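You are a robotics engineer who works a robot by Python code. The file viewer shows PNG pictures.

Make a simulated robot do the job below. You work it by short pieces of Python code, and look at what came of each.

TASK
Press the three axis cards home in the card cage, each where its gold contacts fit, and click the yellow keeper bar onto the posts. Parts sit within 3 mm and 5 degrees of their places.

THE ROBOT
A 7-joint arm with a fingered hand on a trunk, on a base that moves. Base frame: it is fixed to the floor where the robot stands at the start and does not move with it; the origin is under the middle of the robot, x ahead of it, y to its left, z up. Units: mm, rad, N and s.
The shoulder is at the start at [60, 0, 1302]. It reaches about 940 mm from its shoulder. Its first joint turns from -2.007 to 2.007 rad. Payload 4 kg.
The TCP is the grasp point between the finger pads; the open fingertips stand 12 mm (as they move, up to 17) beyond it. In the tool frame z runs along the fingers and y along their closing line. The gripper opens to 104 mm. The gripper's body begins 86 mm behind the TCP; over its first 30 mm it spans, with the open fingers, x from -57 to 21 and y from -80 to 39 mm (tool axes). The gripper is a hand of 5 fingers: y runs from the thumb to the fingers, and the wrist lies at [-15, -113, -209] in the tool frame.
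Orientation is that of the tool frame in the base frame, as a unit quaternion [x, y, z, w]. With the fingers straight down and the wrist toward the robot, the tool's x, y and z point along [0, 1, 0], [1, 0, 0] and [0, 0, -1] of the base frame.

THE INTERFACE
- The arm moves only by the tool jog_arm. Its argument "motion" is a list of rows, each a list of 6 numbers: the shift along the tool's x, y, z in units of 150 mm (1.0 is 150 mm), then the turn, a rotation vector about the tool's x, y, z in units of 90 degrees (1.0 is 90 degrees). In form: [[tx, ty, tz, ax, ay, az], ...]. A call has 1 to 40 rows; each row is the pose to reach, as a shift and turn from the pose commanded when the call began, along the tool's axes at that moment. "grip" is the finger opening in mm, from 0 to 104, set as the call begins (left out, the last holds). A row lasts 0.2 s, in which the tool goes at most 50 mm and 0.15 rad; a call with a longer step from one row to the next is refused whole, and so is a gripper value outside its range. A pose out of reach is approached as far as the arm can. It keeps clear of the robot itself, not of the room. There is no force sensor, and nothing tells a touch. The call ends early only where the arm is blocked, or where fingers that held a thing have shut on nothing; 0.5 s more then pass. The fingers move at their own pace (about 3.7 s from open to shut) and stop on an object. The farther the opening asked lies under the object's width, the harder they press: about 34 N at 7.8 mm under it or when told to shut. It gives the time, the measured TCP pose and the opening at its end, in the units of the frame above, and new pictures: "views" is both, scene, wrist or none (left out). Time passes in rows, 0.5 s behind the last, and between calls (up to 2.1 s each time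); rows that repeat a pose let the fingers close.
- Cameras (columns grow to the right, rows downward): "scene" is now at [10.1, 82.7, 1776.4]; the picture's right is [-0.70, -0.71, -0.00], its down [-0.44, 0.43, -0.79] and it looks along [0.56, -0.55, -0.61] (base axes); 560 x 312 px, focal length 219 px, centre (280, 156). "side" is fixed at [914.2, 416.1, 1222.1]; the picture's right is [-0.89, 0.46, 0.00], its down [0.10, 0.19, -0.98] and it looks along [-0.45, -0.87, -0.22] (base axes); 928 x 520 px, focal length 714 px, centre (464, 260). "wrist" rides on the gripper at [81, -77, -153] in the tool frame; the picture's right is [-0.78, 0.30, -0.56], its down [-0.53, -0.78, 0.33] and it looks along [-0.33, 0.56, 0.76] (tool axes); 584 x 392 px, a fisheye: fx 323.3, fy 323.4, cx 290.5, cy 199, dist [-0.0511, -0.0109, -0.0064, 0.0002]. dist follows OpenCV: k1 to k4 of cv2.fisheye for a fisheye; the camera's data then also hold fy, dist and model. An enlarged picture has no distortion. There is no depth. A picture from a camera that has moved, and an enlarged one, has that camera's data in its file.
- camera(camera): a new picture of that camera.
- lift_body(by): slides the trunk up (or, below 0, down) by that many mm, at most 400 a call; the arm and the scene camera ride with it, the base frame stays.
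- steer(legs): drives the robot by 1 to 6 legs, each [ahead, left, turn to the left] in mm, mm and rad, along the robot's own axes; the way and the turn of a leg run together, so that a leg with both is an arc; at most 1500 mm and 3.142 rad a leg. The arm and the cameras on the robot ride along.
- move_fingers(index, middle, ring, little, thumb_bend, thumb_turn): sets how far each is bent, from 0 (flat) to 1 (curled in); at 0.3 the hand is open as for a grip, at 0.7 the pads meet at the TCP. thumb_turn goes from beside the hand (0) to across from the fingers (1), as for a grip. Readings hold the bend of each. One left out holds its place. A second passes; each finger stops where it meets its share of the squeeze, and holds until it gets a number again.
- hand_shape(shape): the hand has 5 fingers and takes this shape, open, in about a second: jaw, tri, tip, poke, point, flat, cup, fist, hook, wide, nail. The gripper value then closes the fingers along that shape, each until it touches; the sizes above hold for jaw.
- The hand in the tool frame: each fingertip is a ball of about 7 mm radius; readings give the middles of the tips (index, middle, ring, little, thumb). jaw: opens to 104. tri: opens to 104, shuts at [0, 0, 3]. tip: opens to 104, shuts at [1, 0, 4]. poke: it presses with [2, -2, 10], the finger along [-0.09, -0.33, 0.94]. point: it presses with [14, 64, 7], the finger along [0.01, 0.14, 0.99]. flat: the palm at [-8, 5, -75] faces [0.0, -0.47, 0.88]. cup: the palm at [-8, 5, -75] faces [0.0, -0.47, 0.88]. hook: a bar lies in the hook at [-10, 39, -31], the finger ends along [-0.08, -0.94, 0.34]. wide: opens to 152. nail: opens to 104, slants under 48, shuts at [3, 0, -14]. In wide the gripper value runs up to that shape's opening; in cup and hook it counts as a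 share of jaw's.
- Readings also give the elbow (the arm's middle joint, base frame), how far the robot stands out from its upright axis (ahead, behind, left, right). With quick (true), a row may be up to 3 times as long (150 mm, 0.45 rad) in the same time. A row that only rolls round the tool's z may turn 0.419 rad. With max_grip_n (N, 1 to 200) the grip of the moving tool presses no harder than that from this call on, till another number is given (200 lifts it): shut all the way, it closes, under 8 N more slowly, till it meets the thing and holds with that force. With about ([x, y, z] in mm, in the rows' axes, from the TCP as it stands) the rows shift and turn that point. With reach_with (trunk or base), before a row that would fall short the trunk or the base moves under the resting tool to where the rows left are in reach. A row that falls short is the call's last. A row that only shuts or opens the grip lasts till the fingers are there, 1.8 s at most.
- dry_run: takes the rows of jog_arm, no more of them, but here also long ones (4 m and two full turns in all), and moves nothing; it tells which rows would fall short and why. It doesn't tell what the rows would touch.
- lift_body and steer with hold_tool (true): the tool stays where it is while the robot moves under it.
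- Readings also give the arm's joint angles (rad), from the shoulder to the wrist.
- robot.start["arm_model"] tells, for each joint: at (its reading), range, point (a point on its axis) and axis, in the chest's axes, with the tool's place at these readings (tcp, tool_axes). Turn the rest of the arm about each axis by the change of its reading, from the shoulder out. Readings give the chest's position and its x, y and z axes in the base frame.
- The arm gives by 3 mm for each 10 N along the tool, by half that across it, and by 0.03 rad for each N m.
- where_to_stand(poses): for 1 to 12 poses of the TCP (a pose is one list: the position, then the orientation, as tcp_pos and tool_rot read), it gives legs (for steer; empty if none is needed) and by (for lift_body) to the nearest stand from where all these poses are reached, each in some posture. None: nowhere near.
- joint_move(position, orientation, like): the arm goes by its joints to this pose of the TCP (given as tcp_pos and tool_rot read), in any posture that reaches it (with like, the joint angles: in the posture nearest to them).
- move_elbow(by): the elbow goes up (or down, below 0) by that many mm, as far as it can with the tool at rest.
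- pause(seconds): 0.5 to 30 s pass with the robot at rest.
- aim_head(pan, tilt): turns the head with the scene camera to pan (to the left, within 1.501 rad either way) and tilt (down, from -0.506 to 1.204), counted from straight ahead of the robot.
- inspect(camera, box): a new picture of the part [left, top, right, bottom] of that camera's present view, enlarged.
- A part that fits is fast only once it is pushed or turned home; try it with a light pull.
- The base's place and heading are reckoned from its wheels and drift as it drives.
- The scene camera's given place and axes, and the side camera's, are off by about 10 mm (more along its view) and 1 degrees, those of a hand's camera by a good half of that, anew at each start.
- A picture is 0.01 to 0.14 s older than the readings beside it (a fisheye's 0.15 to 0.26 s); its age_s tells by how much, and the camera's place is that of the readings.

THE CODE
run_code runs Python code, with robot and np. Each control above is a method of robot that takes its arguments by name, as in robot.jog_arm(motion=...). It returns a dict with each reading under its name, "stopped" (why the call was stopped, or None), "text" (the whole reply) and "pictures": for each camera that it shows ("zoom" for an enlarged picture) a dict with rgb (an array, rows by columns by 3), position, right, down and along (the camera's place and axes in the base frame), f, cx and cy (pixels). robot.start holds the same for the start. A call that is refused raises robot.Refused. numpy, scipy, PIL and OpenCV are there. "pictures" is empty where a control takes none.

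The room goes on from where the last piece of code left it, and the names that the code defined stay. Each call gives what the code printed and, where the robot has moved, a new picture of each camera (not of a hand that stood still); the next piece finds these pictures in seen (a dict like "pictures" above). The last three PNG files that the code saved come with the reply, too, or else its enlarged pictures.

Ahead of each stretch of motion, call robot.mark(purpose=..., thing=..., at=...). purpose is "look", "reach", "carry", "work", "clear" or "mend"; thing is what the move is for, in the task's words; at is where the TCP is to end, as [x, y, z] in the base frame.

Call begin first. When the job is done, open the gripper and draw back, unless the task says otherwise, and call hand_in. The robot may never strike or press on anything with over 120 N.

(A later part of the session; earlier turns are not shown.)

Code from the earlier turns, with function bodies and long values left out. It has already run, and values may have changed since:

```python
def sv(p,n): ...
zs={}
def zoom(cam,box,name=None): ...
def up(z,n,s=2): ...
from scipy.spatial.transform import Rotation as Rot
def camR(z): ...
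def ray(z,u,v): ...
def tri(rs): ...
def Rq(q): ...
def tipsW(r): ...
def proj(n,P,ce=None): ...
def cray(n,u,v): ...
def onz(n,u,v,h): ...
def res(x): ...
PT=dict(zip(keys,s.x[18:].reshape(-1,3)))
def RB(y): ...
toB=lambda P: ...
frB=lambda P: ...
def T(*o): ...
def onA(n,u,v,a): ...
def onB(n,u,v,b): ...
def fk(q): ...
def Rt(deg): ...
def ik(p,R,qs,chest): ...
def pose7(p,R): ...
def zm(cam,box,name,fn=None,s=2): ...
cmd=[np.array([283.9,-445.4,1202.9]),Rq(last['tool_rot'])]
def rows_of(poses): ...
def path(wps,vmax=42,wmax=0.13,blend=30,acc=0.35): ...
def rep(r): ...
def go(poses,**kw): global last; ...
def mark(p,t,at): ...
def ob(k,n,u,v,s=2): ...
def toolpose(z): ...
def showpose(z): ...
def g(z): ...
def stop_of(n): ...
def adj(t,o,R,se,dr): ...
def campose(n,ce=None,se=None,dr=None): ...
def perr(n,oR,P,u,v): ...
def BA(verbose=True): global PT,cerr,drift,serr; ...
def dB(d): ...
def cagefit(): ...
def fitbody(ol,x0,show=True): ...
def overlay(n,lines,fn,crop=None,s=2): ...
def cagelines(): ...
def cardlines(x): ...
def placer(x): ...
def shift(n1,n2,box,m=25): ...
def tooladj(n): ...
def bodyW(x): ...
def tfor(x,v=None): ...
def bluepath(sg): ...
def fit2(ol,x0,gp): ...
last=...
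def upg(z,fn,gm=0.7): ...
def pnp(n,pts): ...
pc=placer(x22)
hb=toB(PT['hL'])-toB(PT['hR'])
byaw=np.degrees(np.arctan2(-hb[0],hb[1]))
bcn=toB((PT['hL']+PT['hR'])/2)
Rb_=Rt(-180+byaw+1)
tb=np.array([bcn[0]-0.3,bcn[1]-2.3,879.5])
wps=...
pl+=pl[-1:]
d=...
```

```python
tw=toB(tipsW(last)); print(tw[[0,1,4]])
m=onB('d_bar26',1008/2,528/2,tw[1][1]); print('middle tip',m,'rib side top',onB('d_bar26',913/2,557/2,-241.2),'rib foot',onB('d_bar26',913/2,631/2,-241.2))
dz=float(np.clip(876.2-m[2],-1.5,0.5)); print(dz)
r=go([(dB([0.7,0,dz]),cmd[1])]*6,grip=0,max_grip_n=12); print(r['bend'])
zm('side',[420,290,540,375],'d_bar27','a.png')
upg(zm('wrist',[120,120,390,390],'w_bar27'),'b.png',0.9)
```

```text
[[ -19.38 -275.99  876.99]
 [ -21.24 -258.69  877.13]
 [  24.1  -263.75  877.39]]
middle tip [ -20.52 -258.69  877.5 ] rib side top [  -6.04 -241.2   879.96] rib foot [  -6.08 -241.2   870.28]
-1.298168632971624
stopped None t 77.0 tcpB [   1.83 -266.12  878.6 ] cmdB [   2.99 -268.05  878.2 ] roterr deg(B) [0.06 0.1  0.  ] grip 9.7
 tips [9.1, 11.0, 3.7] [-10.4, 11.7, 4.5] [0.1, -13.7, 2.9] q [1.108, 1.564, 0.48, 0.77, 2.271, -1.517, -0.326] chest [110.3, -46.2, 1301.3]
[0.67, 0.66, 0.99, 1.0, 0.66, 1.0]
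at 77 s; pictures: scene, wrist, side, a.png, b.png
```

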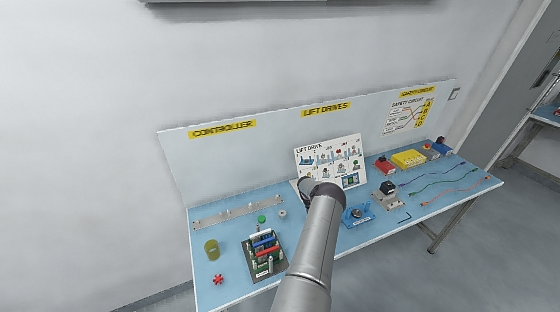

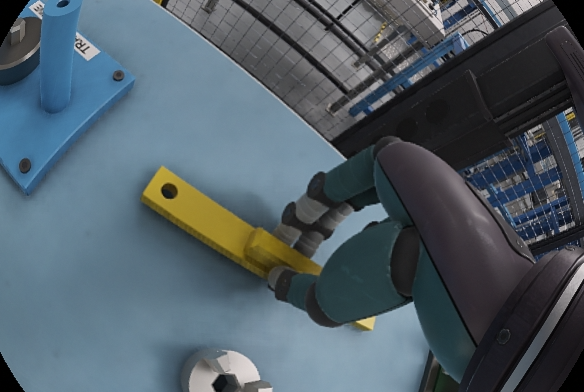

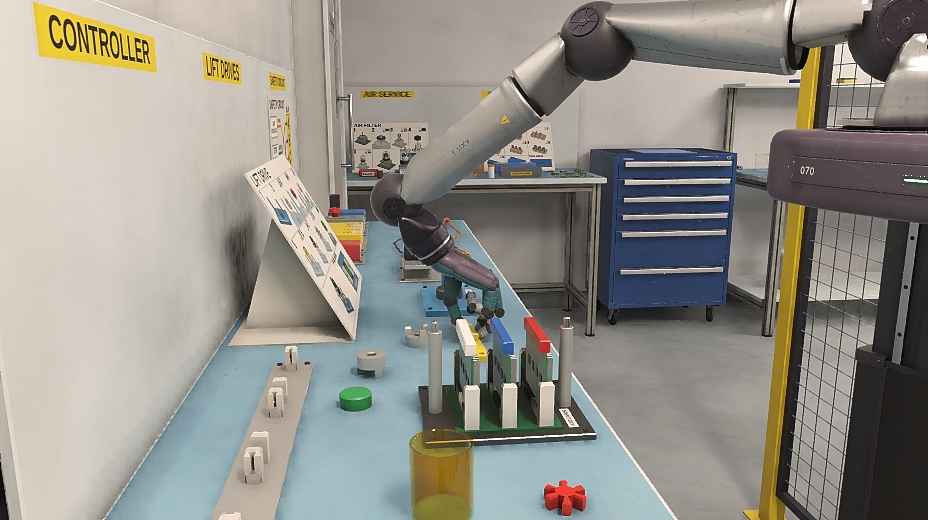

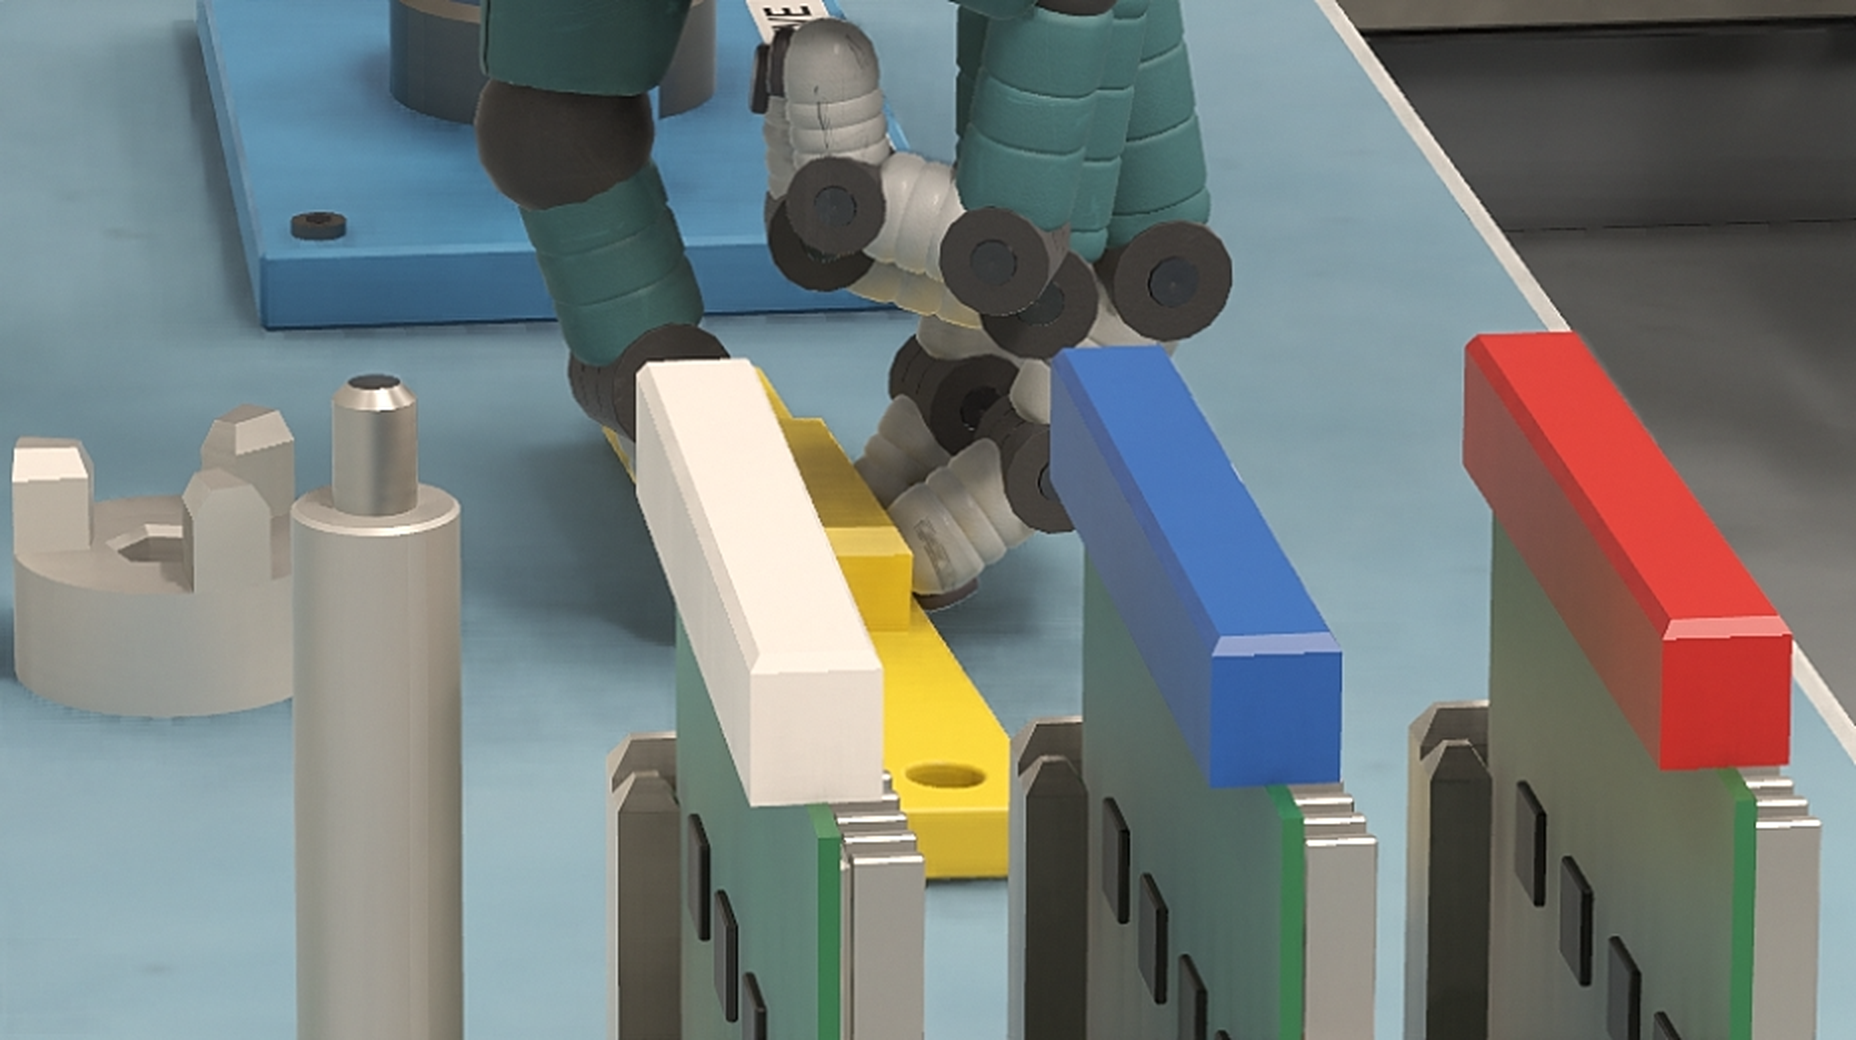

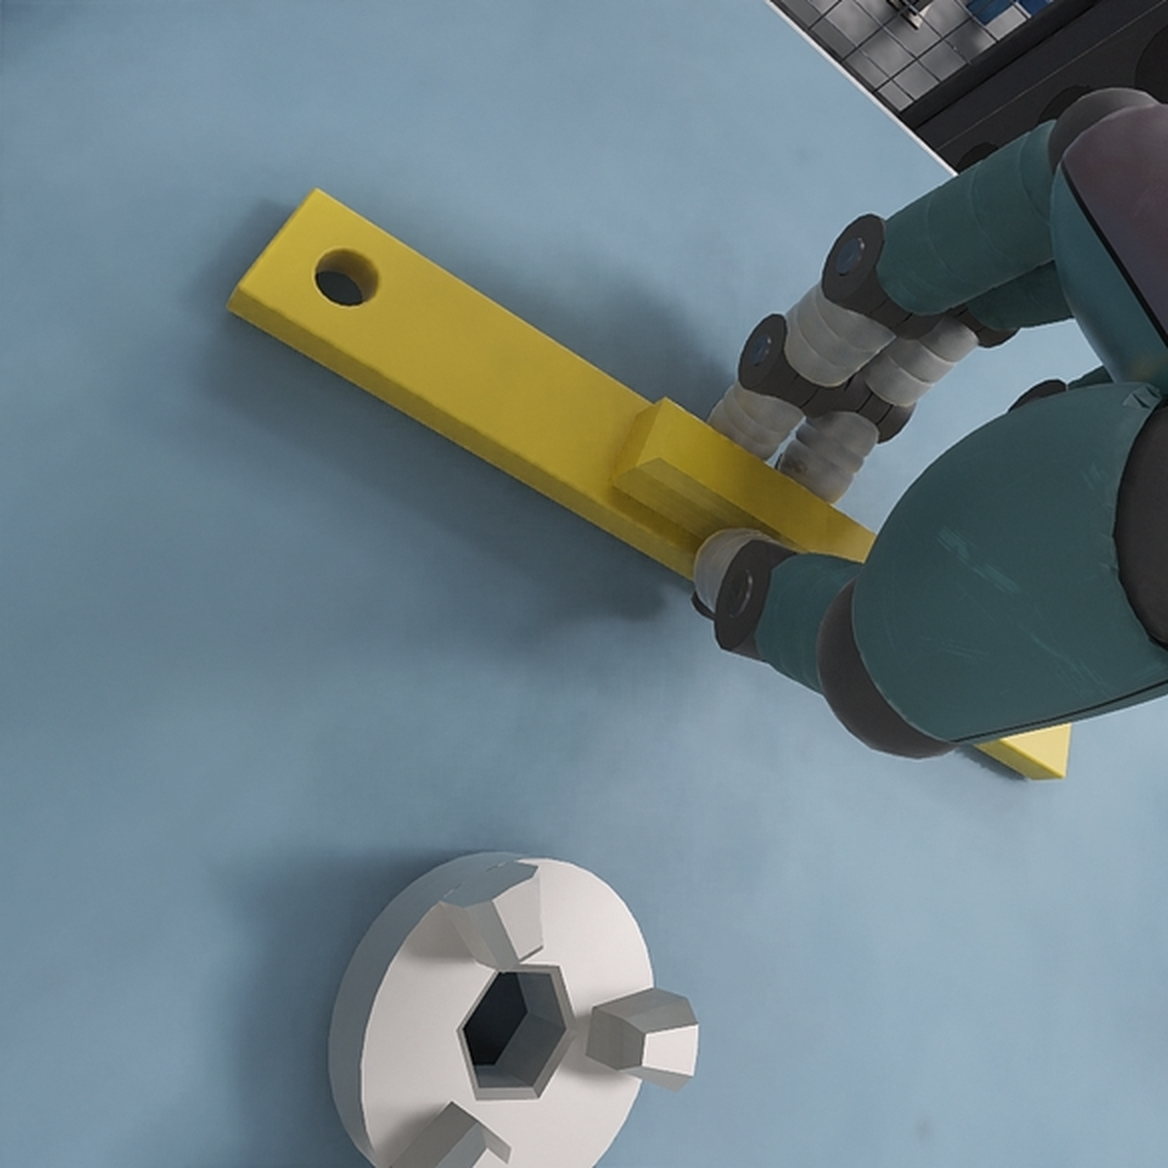

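```python
Rf=Rt(-89)
pl=path([(dB([0,0,25]),cmd[1],14),(dB([0,3,60]),Rt(-170),30),(frB([1,-215,1010]),Rt(-148)),(frB([0,-110,1024]),Rt(-118)),(frB([0.5,-3,1022]),Rf),(frB([0.5,-3,1002]),Rf,12)]); pl+=pl[-1:]
d=robot.dry_run(motion=rows_of(pl))['text']; print(len(pl),d[:60])
if d.startswith('every'):
    mark('carry','yellow keeper bar',frB([0,-1,985]))
    r=go(pl)
    zm('side',[415,265,590,363],'d_bar28','a.png')
    upg(zm('wrist',[120,110,400,390],'w_bar28'),'b.png',0.9); showpose(zs['w_bar28'])
    zm('scene',[225,215,315,285],'s_bar28','c.png',3)
```

```text
19 every row is in reach
fingertips at the last pose, as now be
stopped None t 81.1 tcpB [  -1.97   -0.42 1003.5 ] cmdB [   0.5   -3.  1002. ] roterr deg(B) [-0.04  0.23 -0.1 ] grip 9.2
 tips [9.1, 11.0, 3.7] [-10.4, 11.7, 4.5] [0.7, -13.3, 3.0] q [0.812, 0.963, 0.627, 1.93, 1.681, -1.159, -0.422] chest [111.8, -44.7, 1301.0]
tool [  -0.74   -1.38 1002.61] rot vs cmd [ 0.    0.08 -0.2 ]
at 81 s; pictures: scene, wrist, side, a.png, b.png, c.png
```

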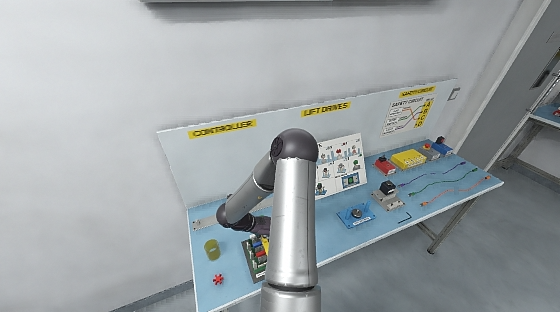

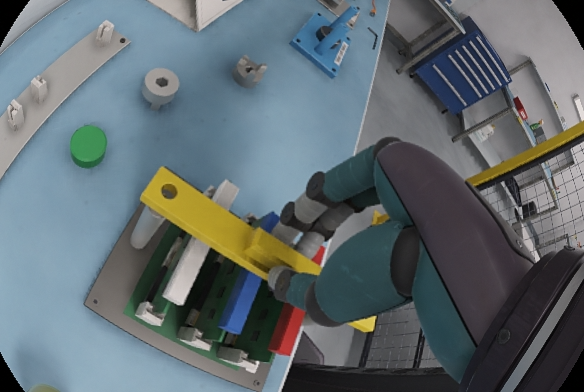

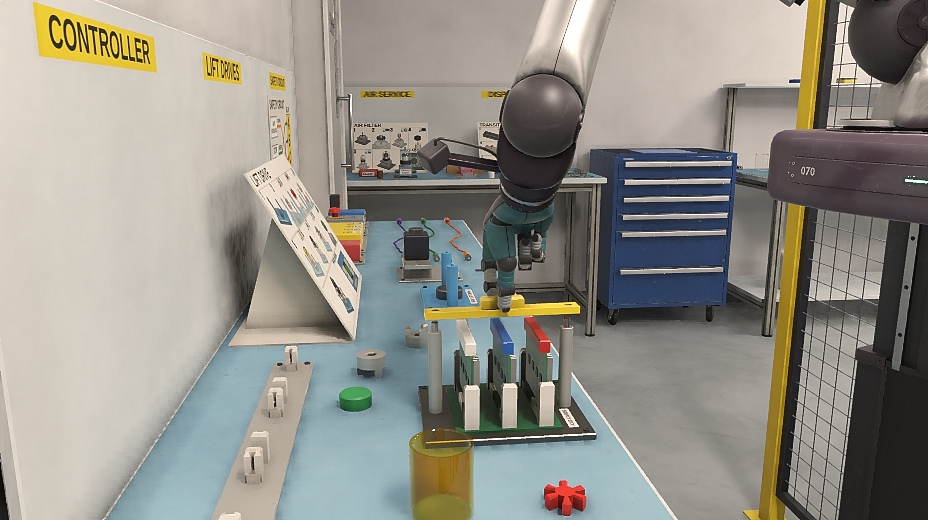

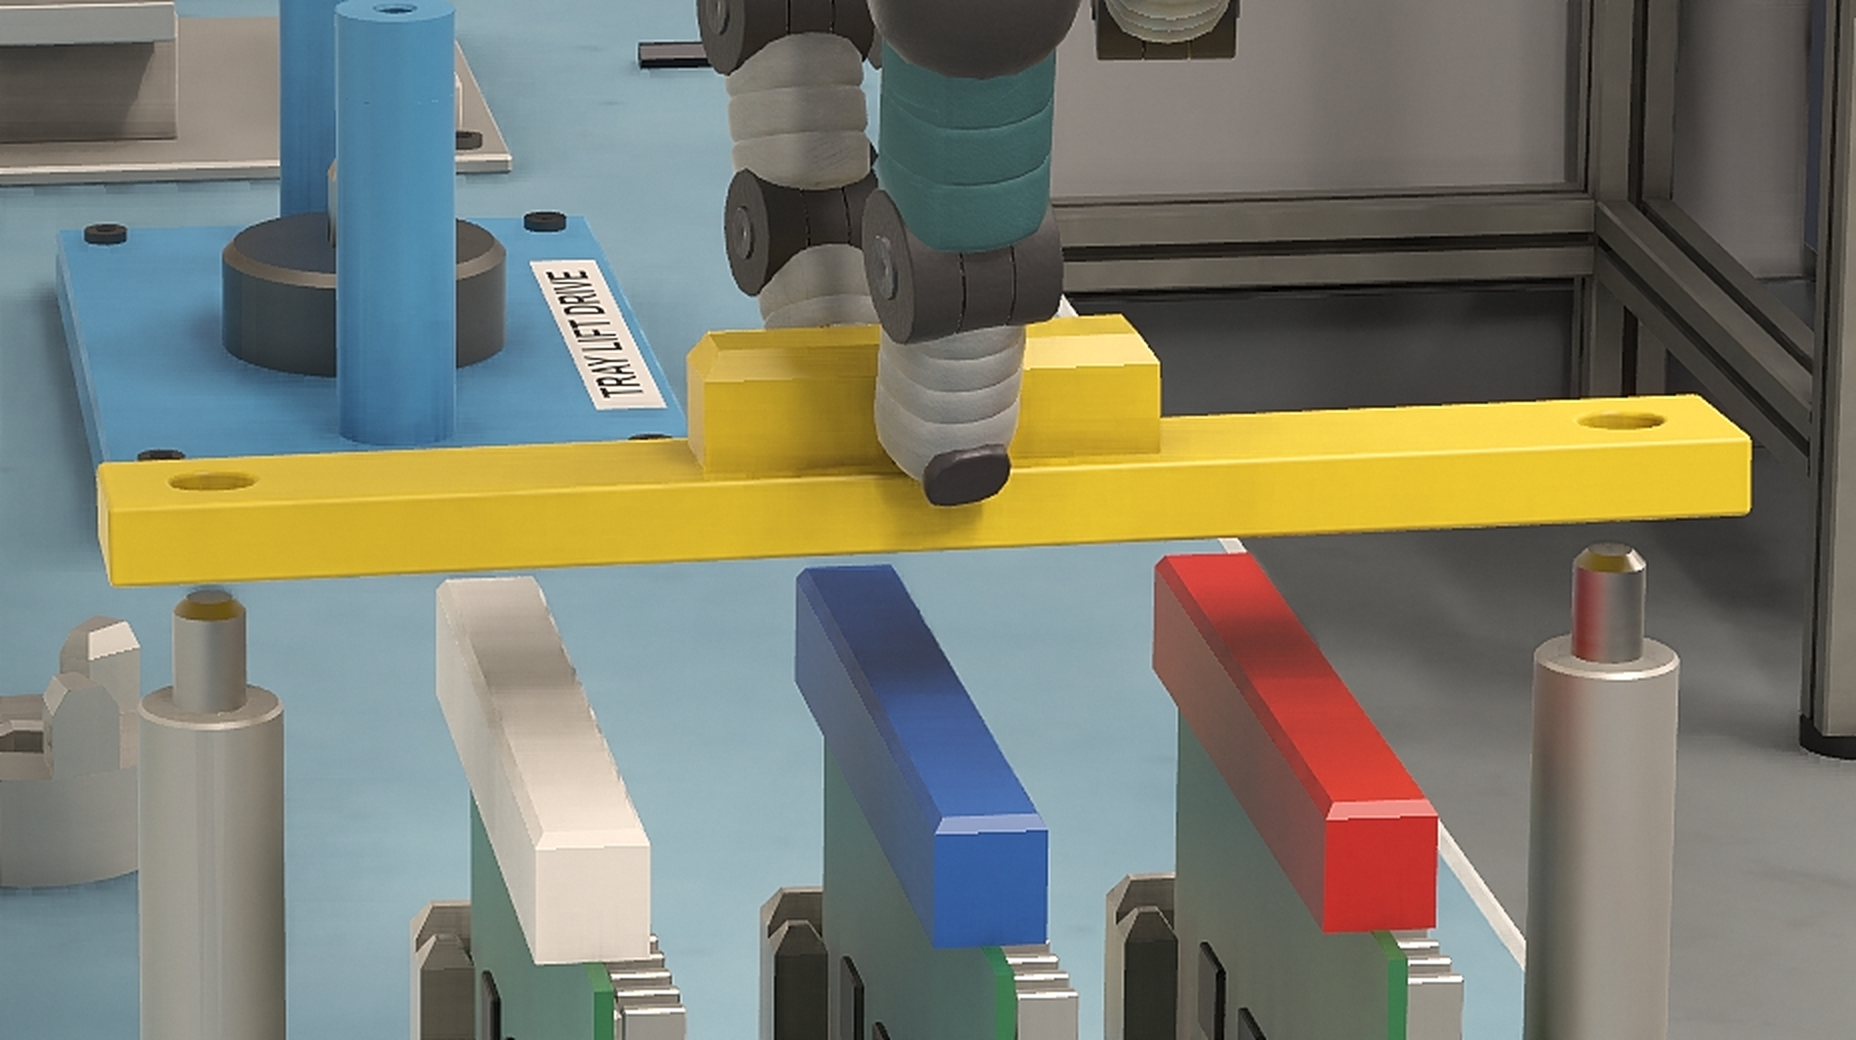

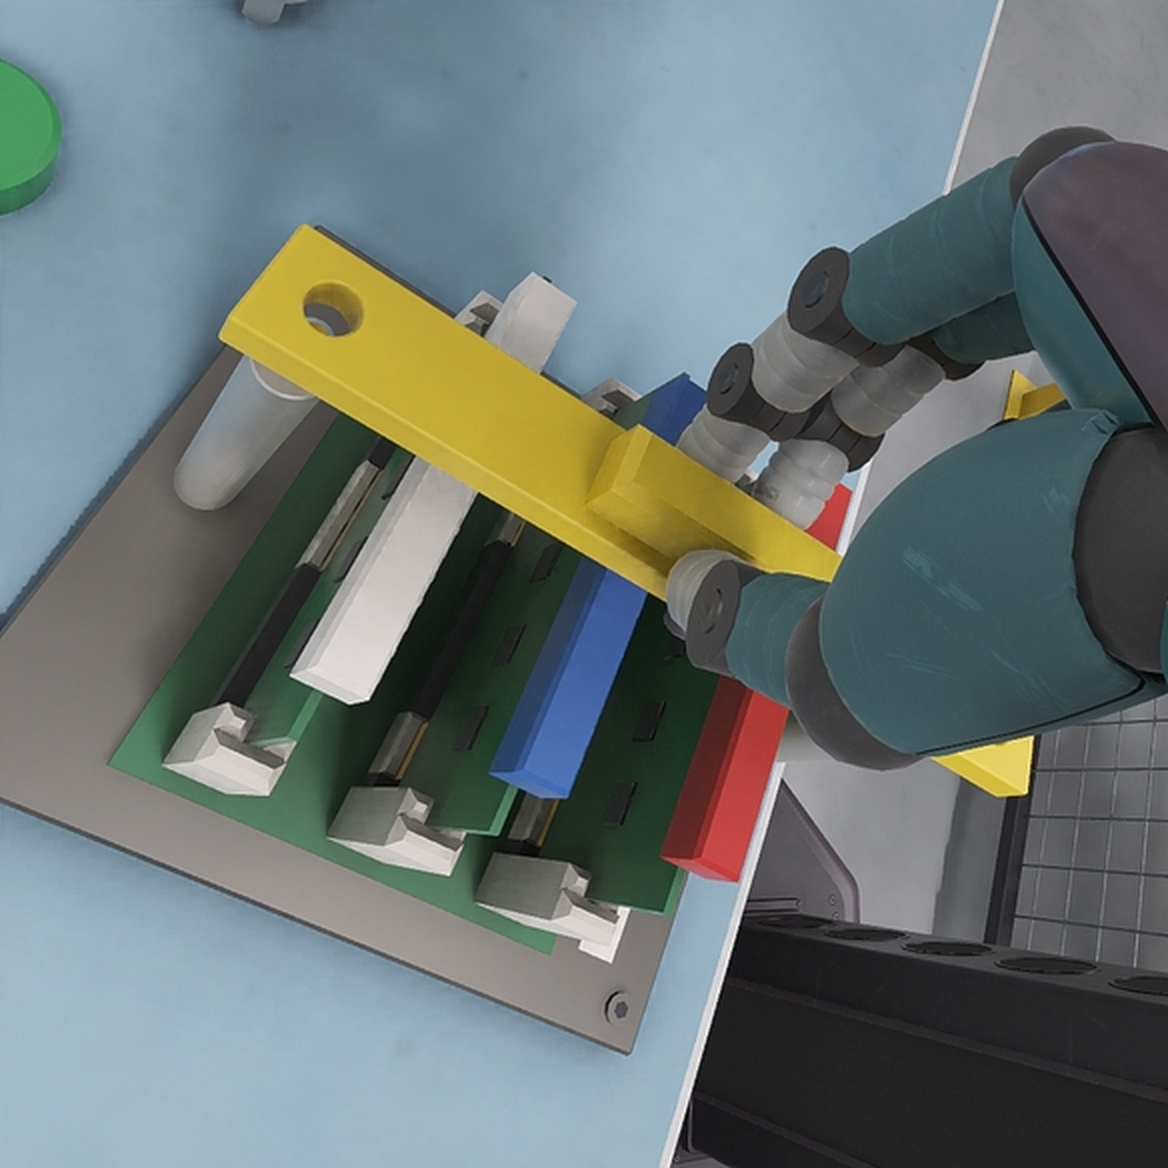

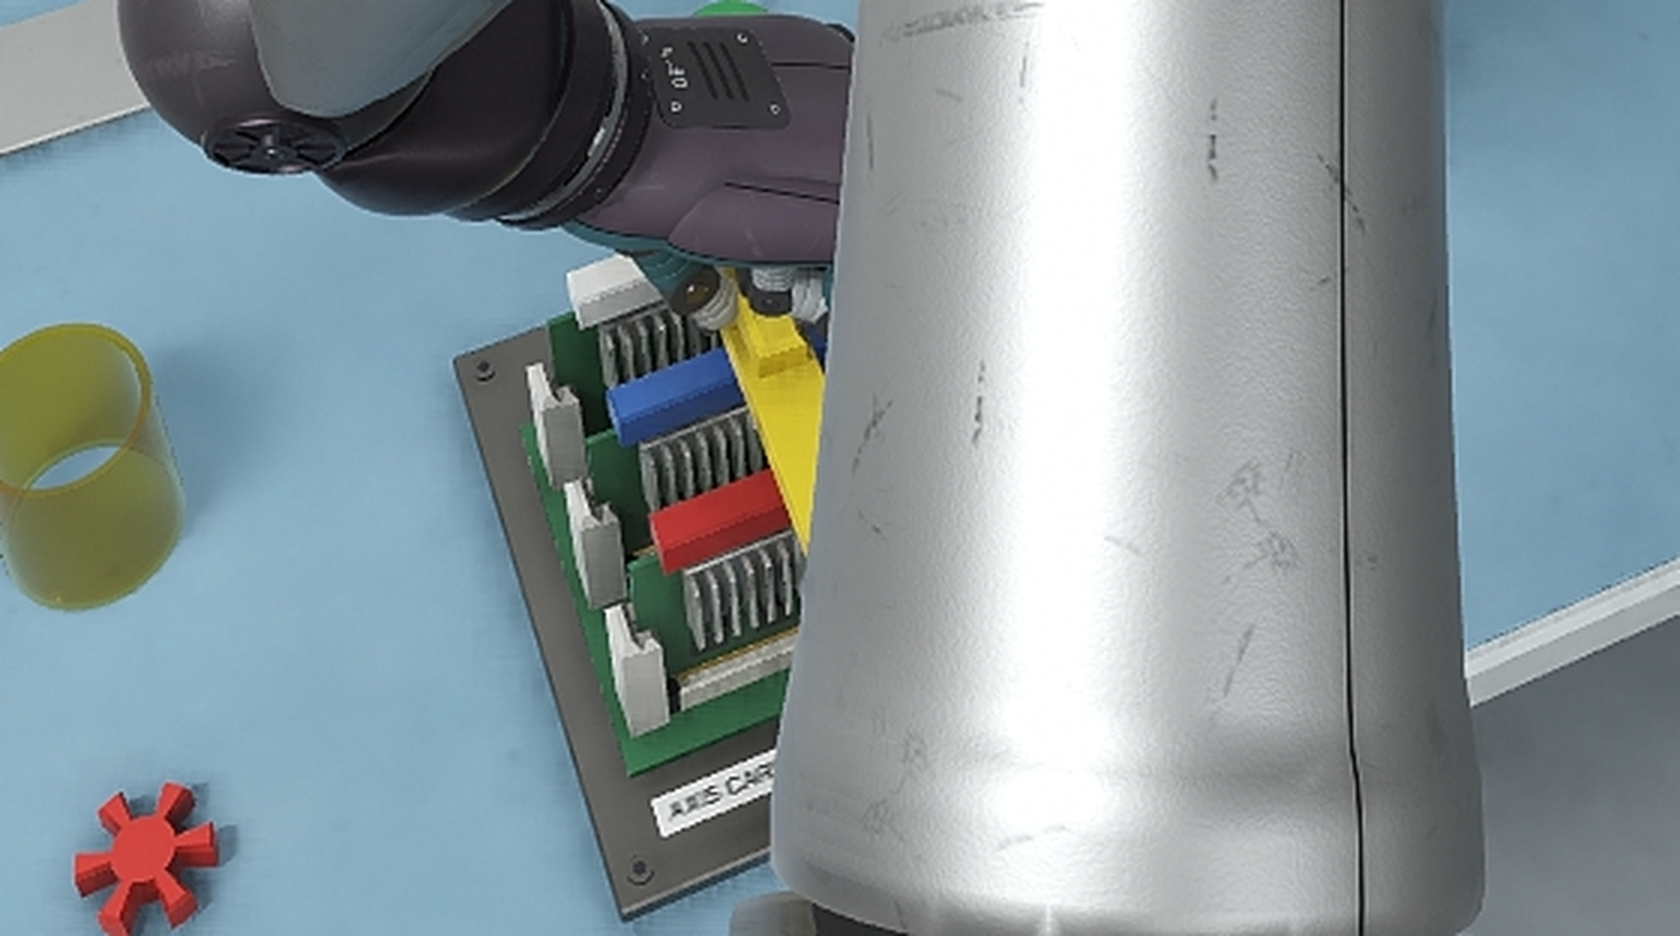

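```python
upg(zm('wrist',[75,155,245,325],'w_bar28a'),'a.png',0.9)
upg(zm('wrist',[240,265,385,390],'w_bar28b'),'b.png',0.9)
upg(zm('wrist',[85,15,195,125],'w_bar28c'),'c.png',0.9)
```

```text
at 81 s; pictures: a.png, b.png, c.png
```

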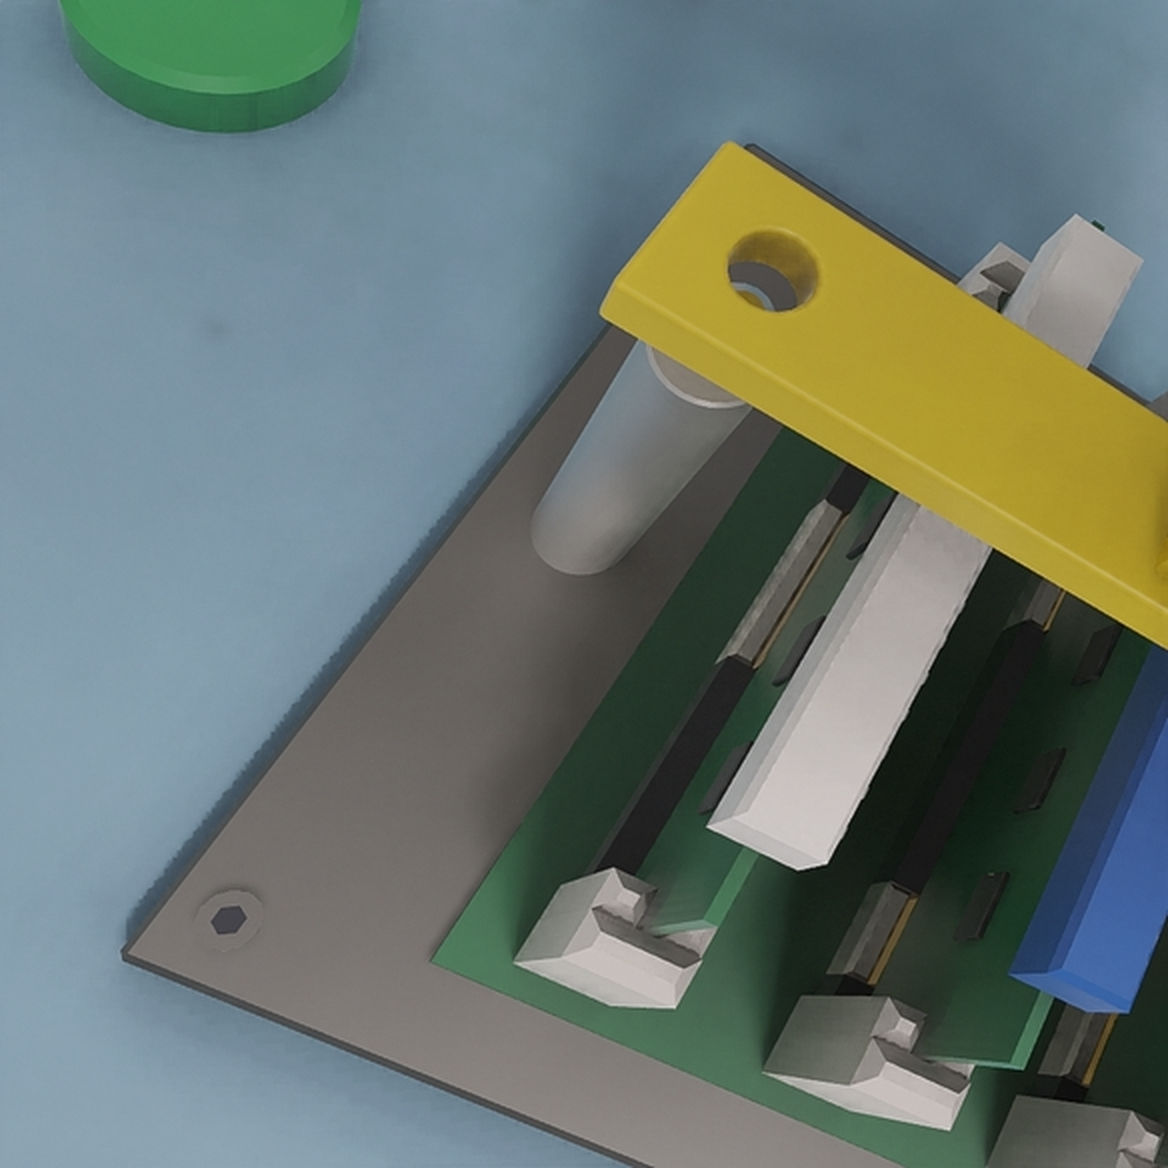

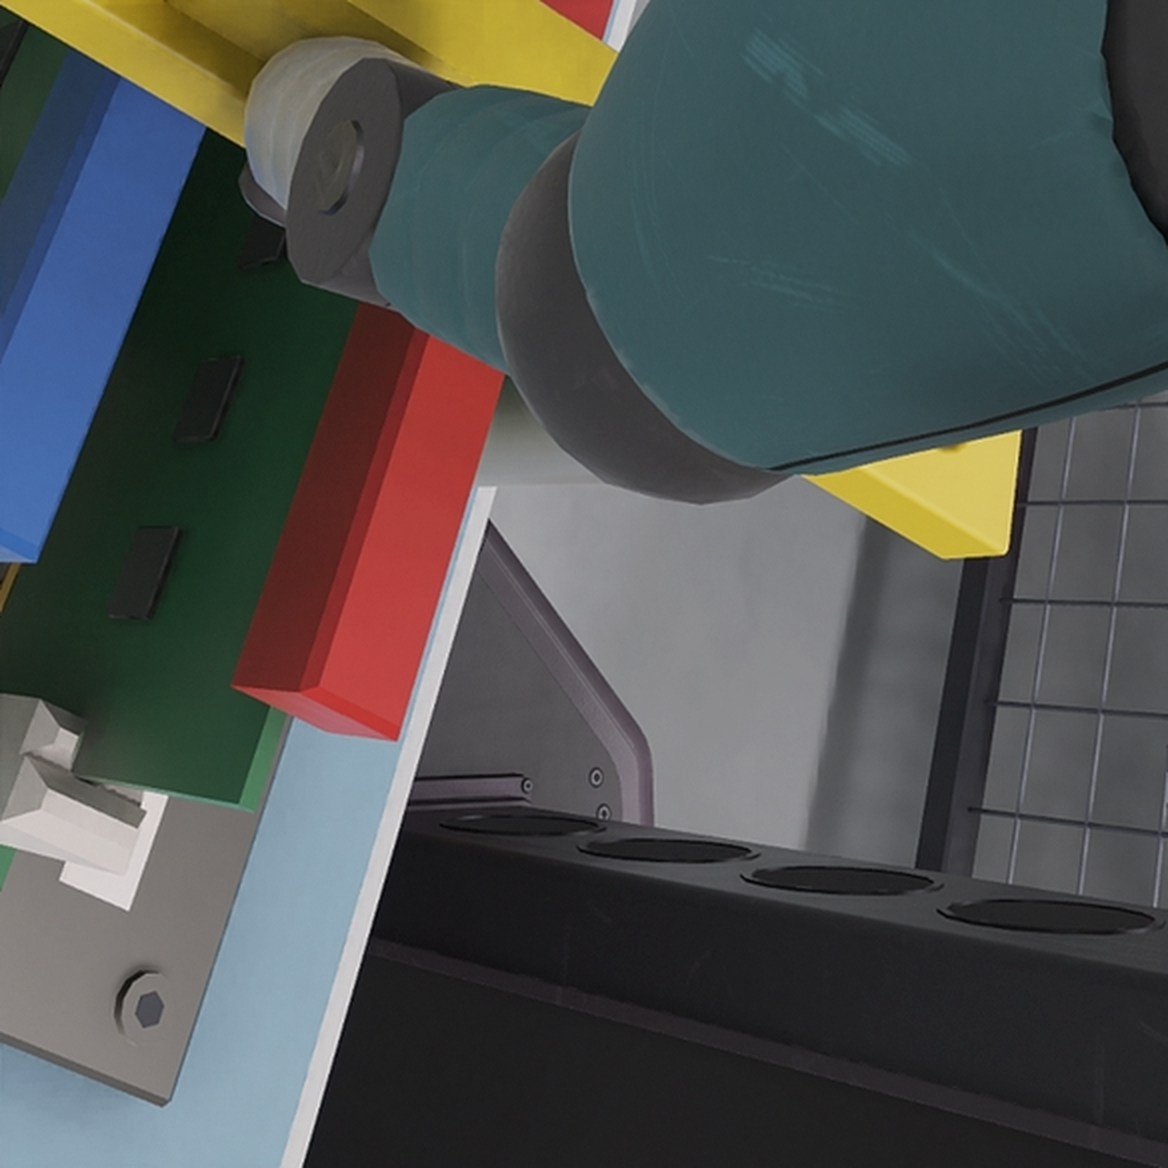

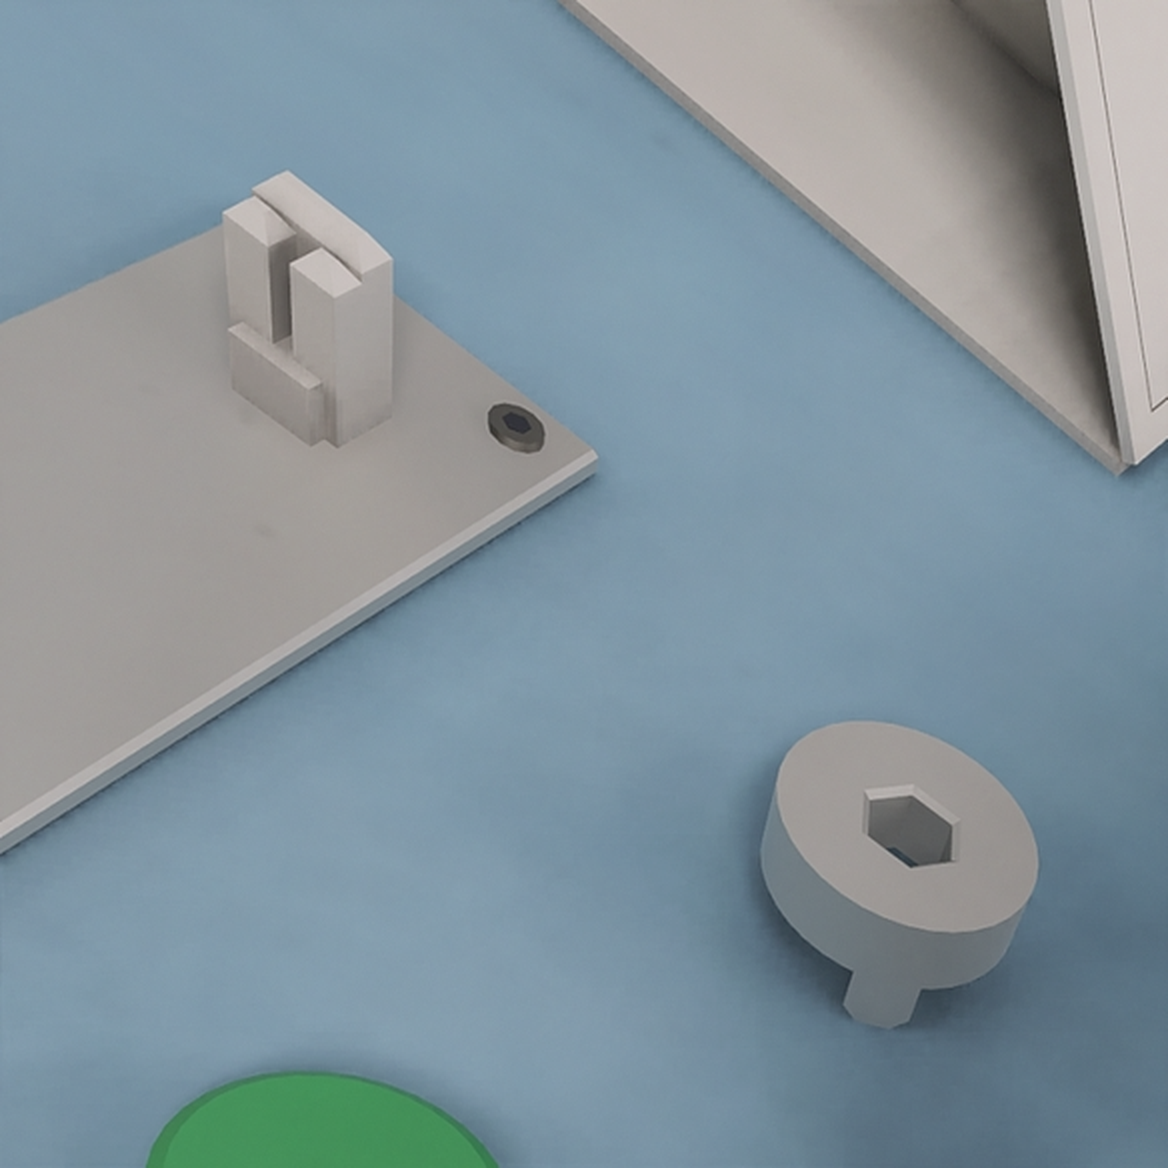

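```python
for k,u,v in [('hw',751,806),('hb',1209,787),('hr',1659,769)]:
    PT[k]=frB(onB('d_bar26',u/2,v/2,46)); print(k,toB(PT[k]))
pnp('w_bar28a',[('cFL',229,920),('w_bar28b','cNL',150,1010),('w_bar28c','rNR',517,423),('hw',706,826),('hb',1009,973),('w_bar28b','hr',232,686)])
Lb,Hb=89.8,77.8
ol=[('w_bar28a',773,270,(Hb,0,8)),('w_bar28a',727,140,(Lb,-11,8)),('w_bar28a',617,281,(Lb,11,8)),('w_bar28a',598,318,(Lb,11,0)),('w_bar28b',1008,556,(-Lb,11,8)),('w_bar28b',945,560,(-Lb,11,0)),
('d_bar28',213,481,(Hb,0,8)),('d_bar28',1622,421,(-Hb,0,8)),('d_bar28',97,463,(Lb,-11,8)),('d_bar28',109,508,(Lb,11,8)),('d_bar28',110,587,(Lb,11,0)),('d_bar28',1751,515,(-Lb,11,0)),('d_bar28',1752,436,(-Lb,11,8)),('d_bar28',1697,393,(-Lb,-11,8))]
x28=fitbody(ol,[0,0,986,0,0,0]); xw,xs=fit2(ol,x28,[0,0,14])
def holes(x):
    R=Rot.from_rotvec(np.radians(x[3:])).as_matrix(); return x[:3]+R@[Hb,0,0],x[:3]+R@[-Hb,0,0]
print(holes(x28),toB(PT['pF']),toB(PT['pN']))
th=np.linspace(0,2*np.pi,40); circ=lambda c,r:[np.array(c)+[r*np.cos(t),r*np.sin(t),0] for t in th]
pf=toB(PT['pF'])
overlay('w_bar28a',[(circ(pf,2.5),(255,0,255)),(circ(pf-[0,0,12.5],8),(255,0,255)),(circ(holes(x28)[0]+[0,0,8],4.6),(0,255,255))],'a.png',(550,120,950,480),6)
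```

```text
hw [ 47.36  46.   953.14]
hb [  5.55  46.   953.25]
hr [-36.    46.   953.29]
pnp [-0.55  0.52  1.23 -0.    0.02  0.05] [0.18 0.1  0.1  0.11 0.12 0.13] actual-cmd [-1.9   1.82  1.87]
pose (bench) [ -0.63   0.67 985.86   3.08   0.71  -0.13] res [0.33 0.34 0.56 0.34 0.18 0.05 0.1  0.36 0.07 0.25 0.41 0.57 0.27 0.27]
wrist [ -0.62   0.86 985.82   4.61   0.6   -0.09] 
side  [ -0.65   0.42 985.79   2.8    0.73  -0.23] 
res [0.34 0.25 0.42 0.31 0.14 0.12 0.09 0.36 0.02 0.3  0.38 0.51 0.34 0.26 0.27]
(array([ 77.17,   0.52, 984.88]), array([-78.42,   0.82, 986.83])) [ 77.67   0.1  979.49] [-77.81  -0.12 979.51]
at 81 s; pictures: a.png
```

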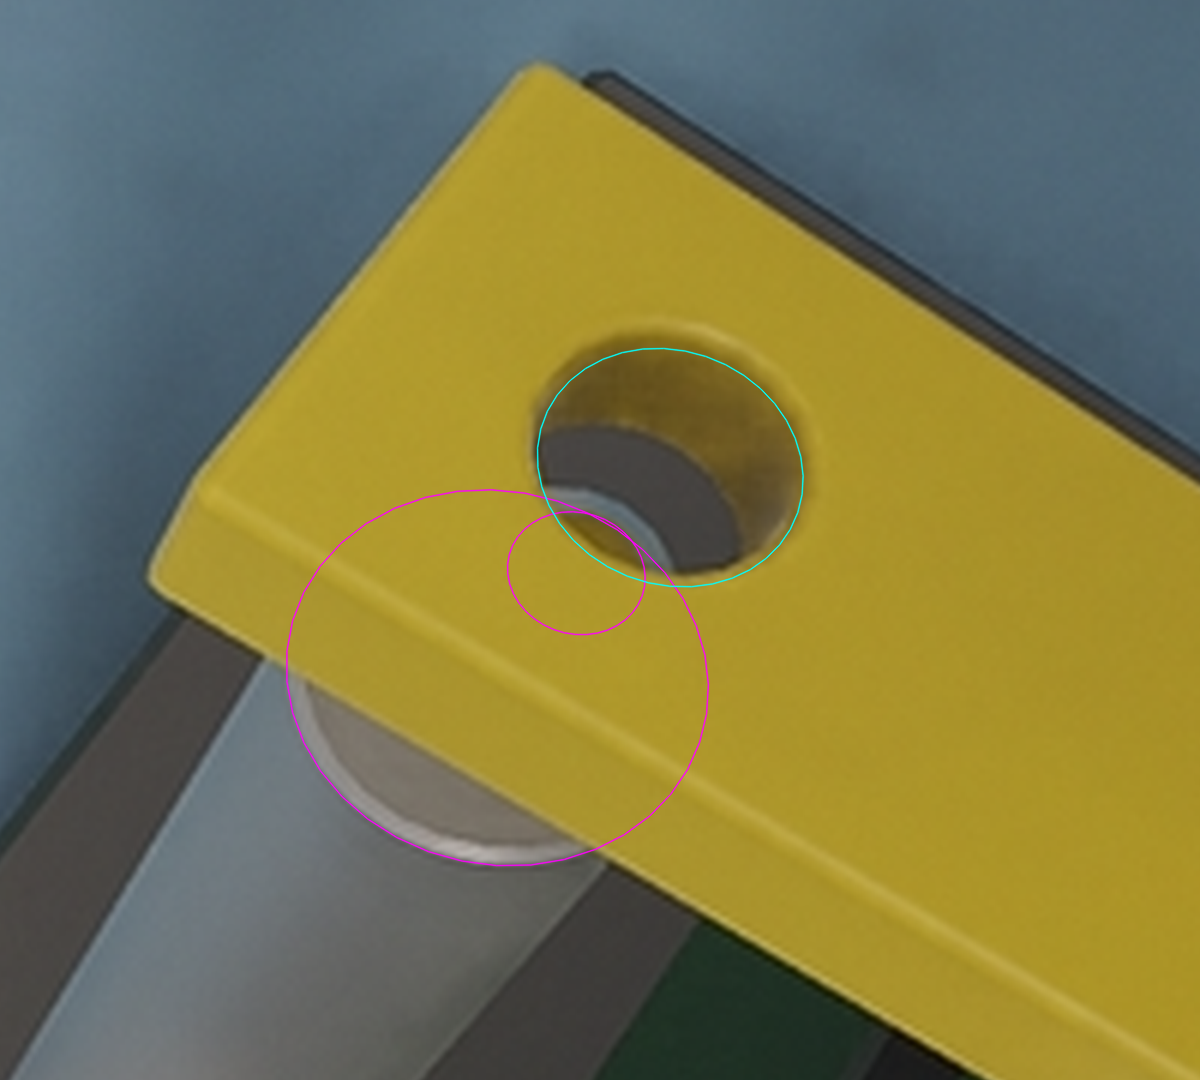

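```python
xx=x28.copy(); xx[3]=2.4
pc=placer(xx)
r=go(path([pc([-0.05,0,982],2),pc([-0.05,0,974.5],3)],wmax=0.025))
zm('side',[415,270,590,368],'d_bar29','a.png')
upg(zm('wrist',[120,110,400,390],'w_bar29'),'b.png',0.9); showpose(zs['w_bar29'])
```

```text
stopped None t 82.8 tcpB [  0.02  -1.16 996.9 ] cmdB [  0.88  -2.99 990.8 ] roterr deg(B) [-0.12 -0.12 -0.  ] grip 10.9
 tips [8.9, 9.7, 3.2] [-7.7, 12.4, 3.2] [1.0, -13.0, 2.6] q [0.773, 0.988, 0.599, 1.927, 1.642, -1.18, -0.365] chest [110.2, -44.6, 1300.9]
tool [ -0.6   -2.36 996.28] rot vs cmd [-0.07 -0.28  0.09]
at 83 s; pictures: scene, wrist, side, a.png, b.png
```

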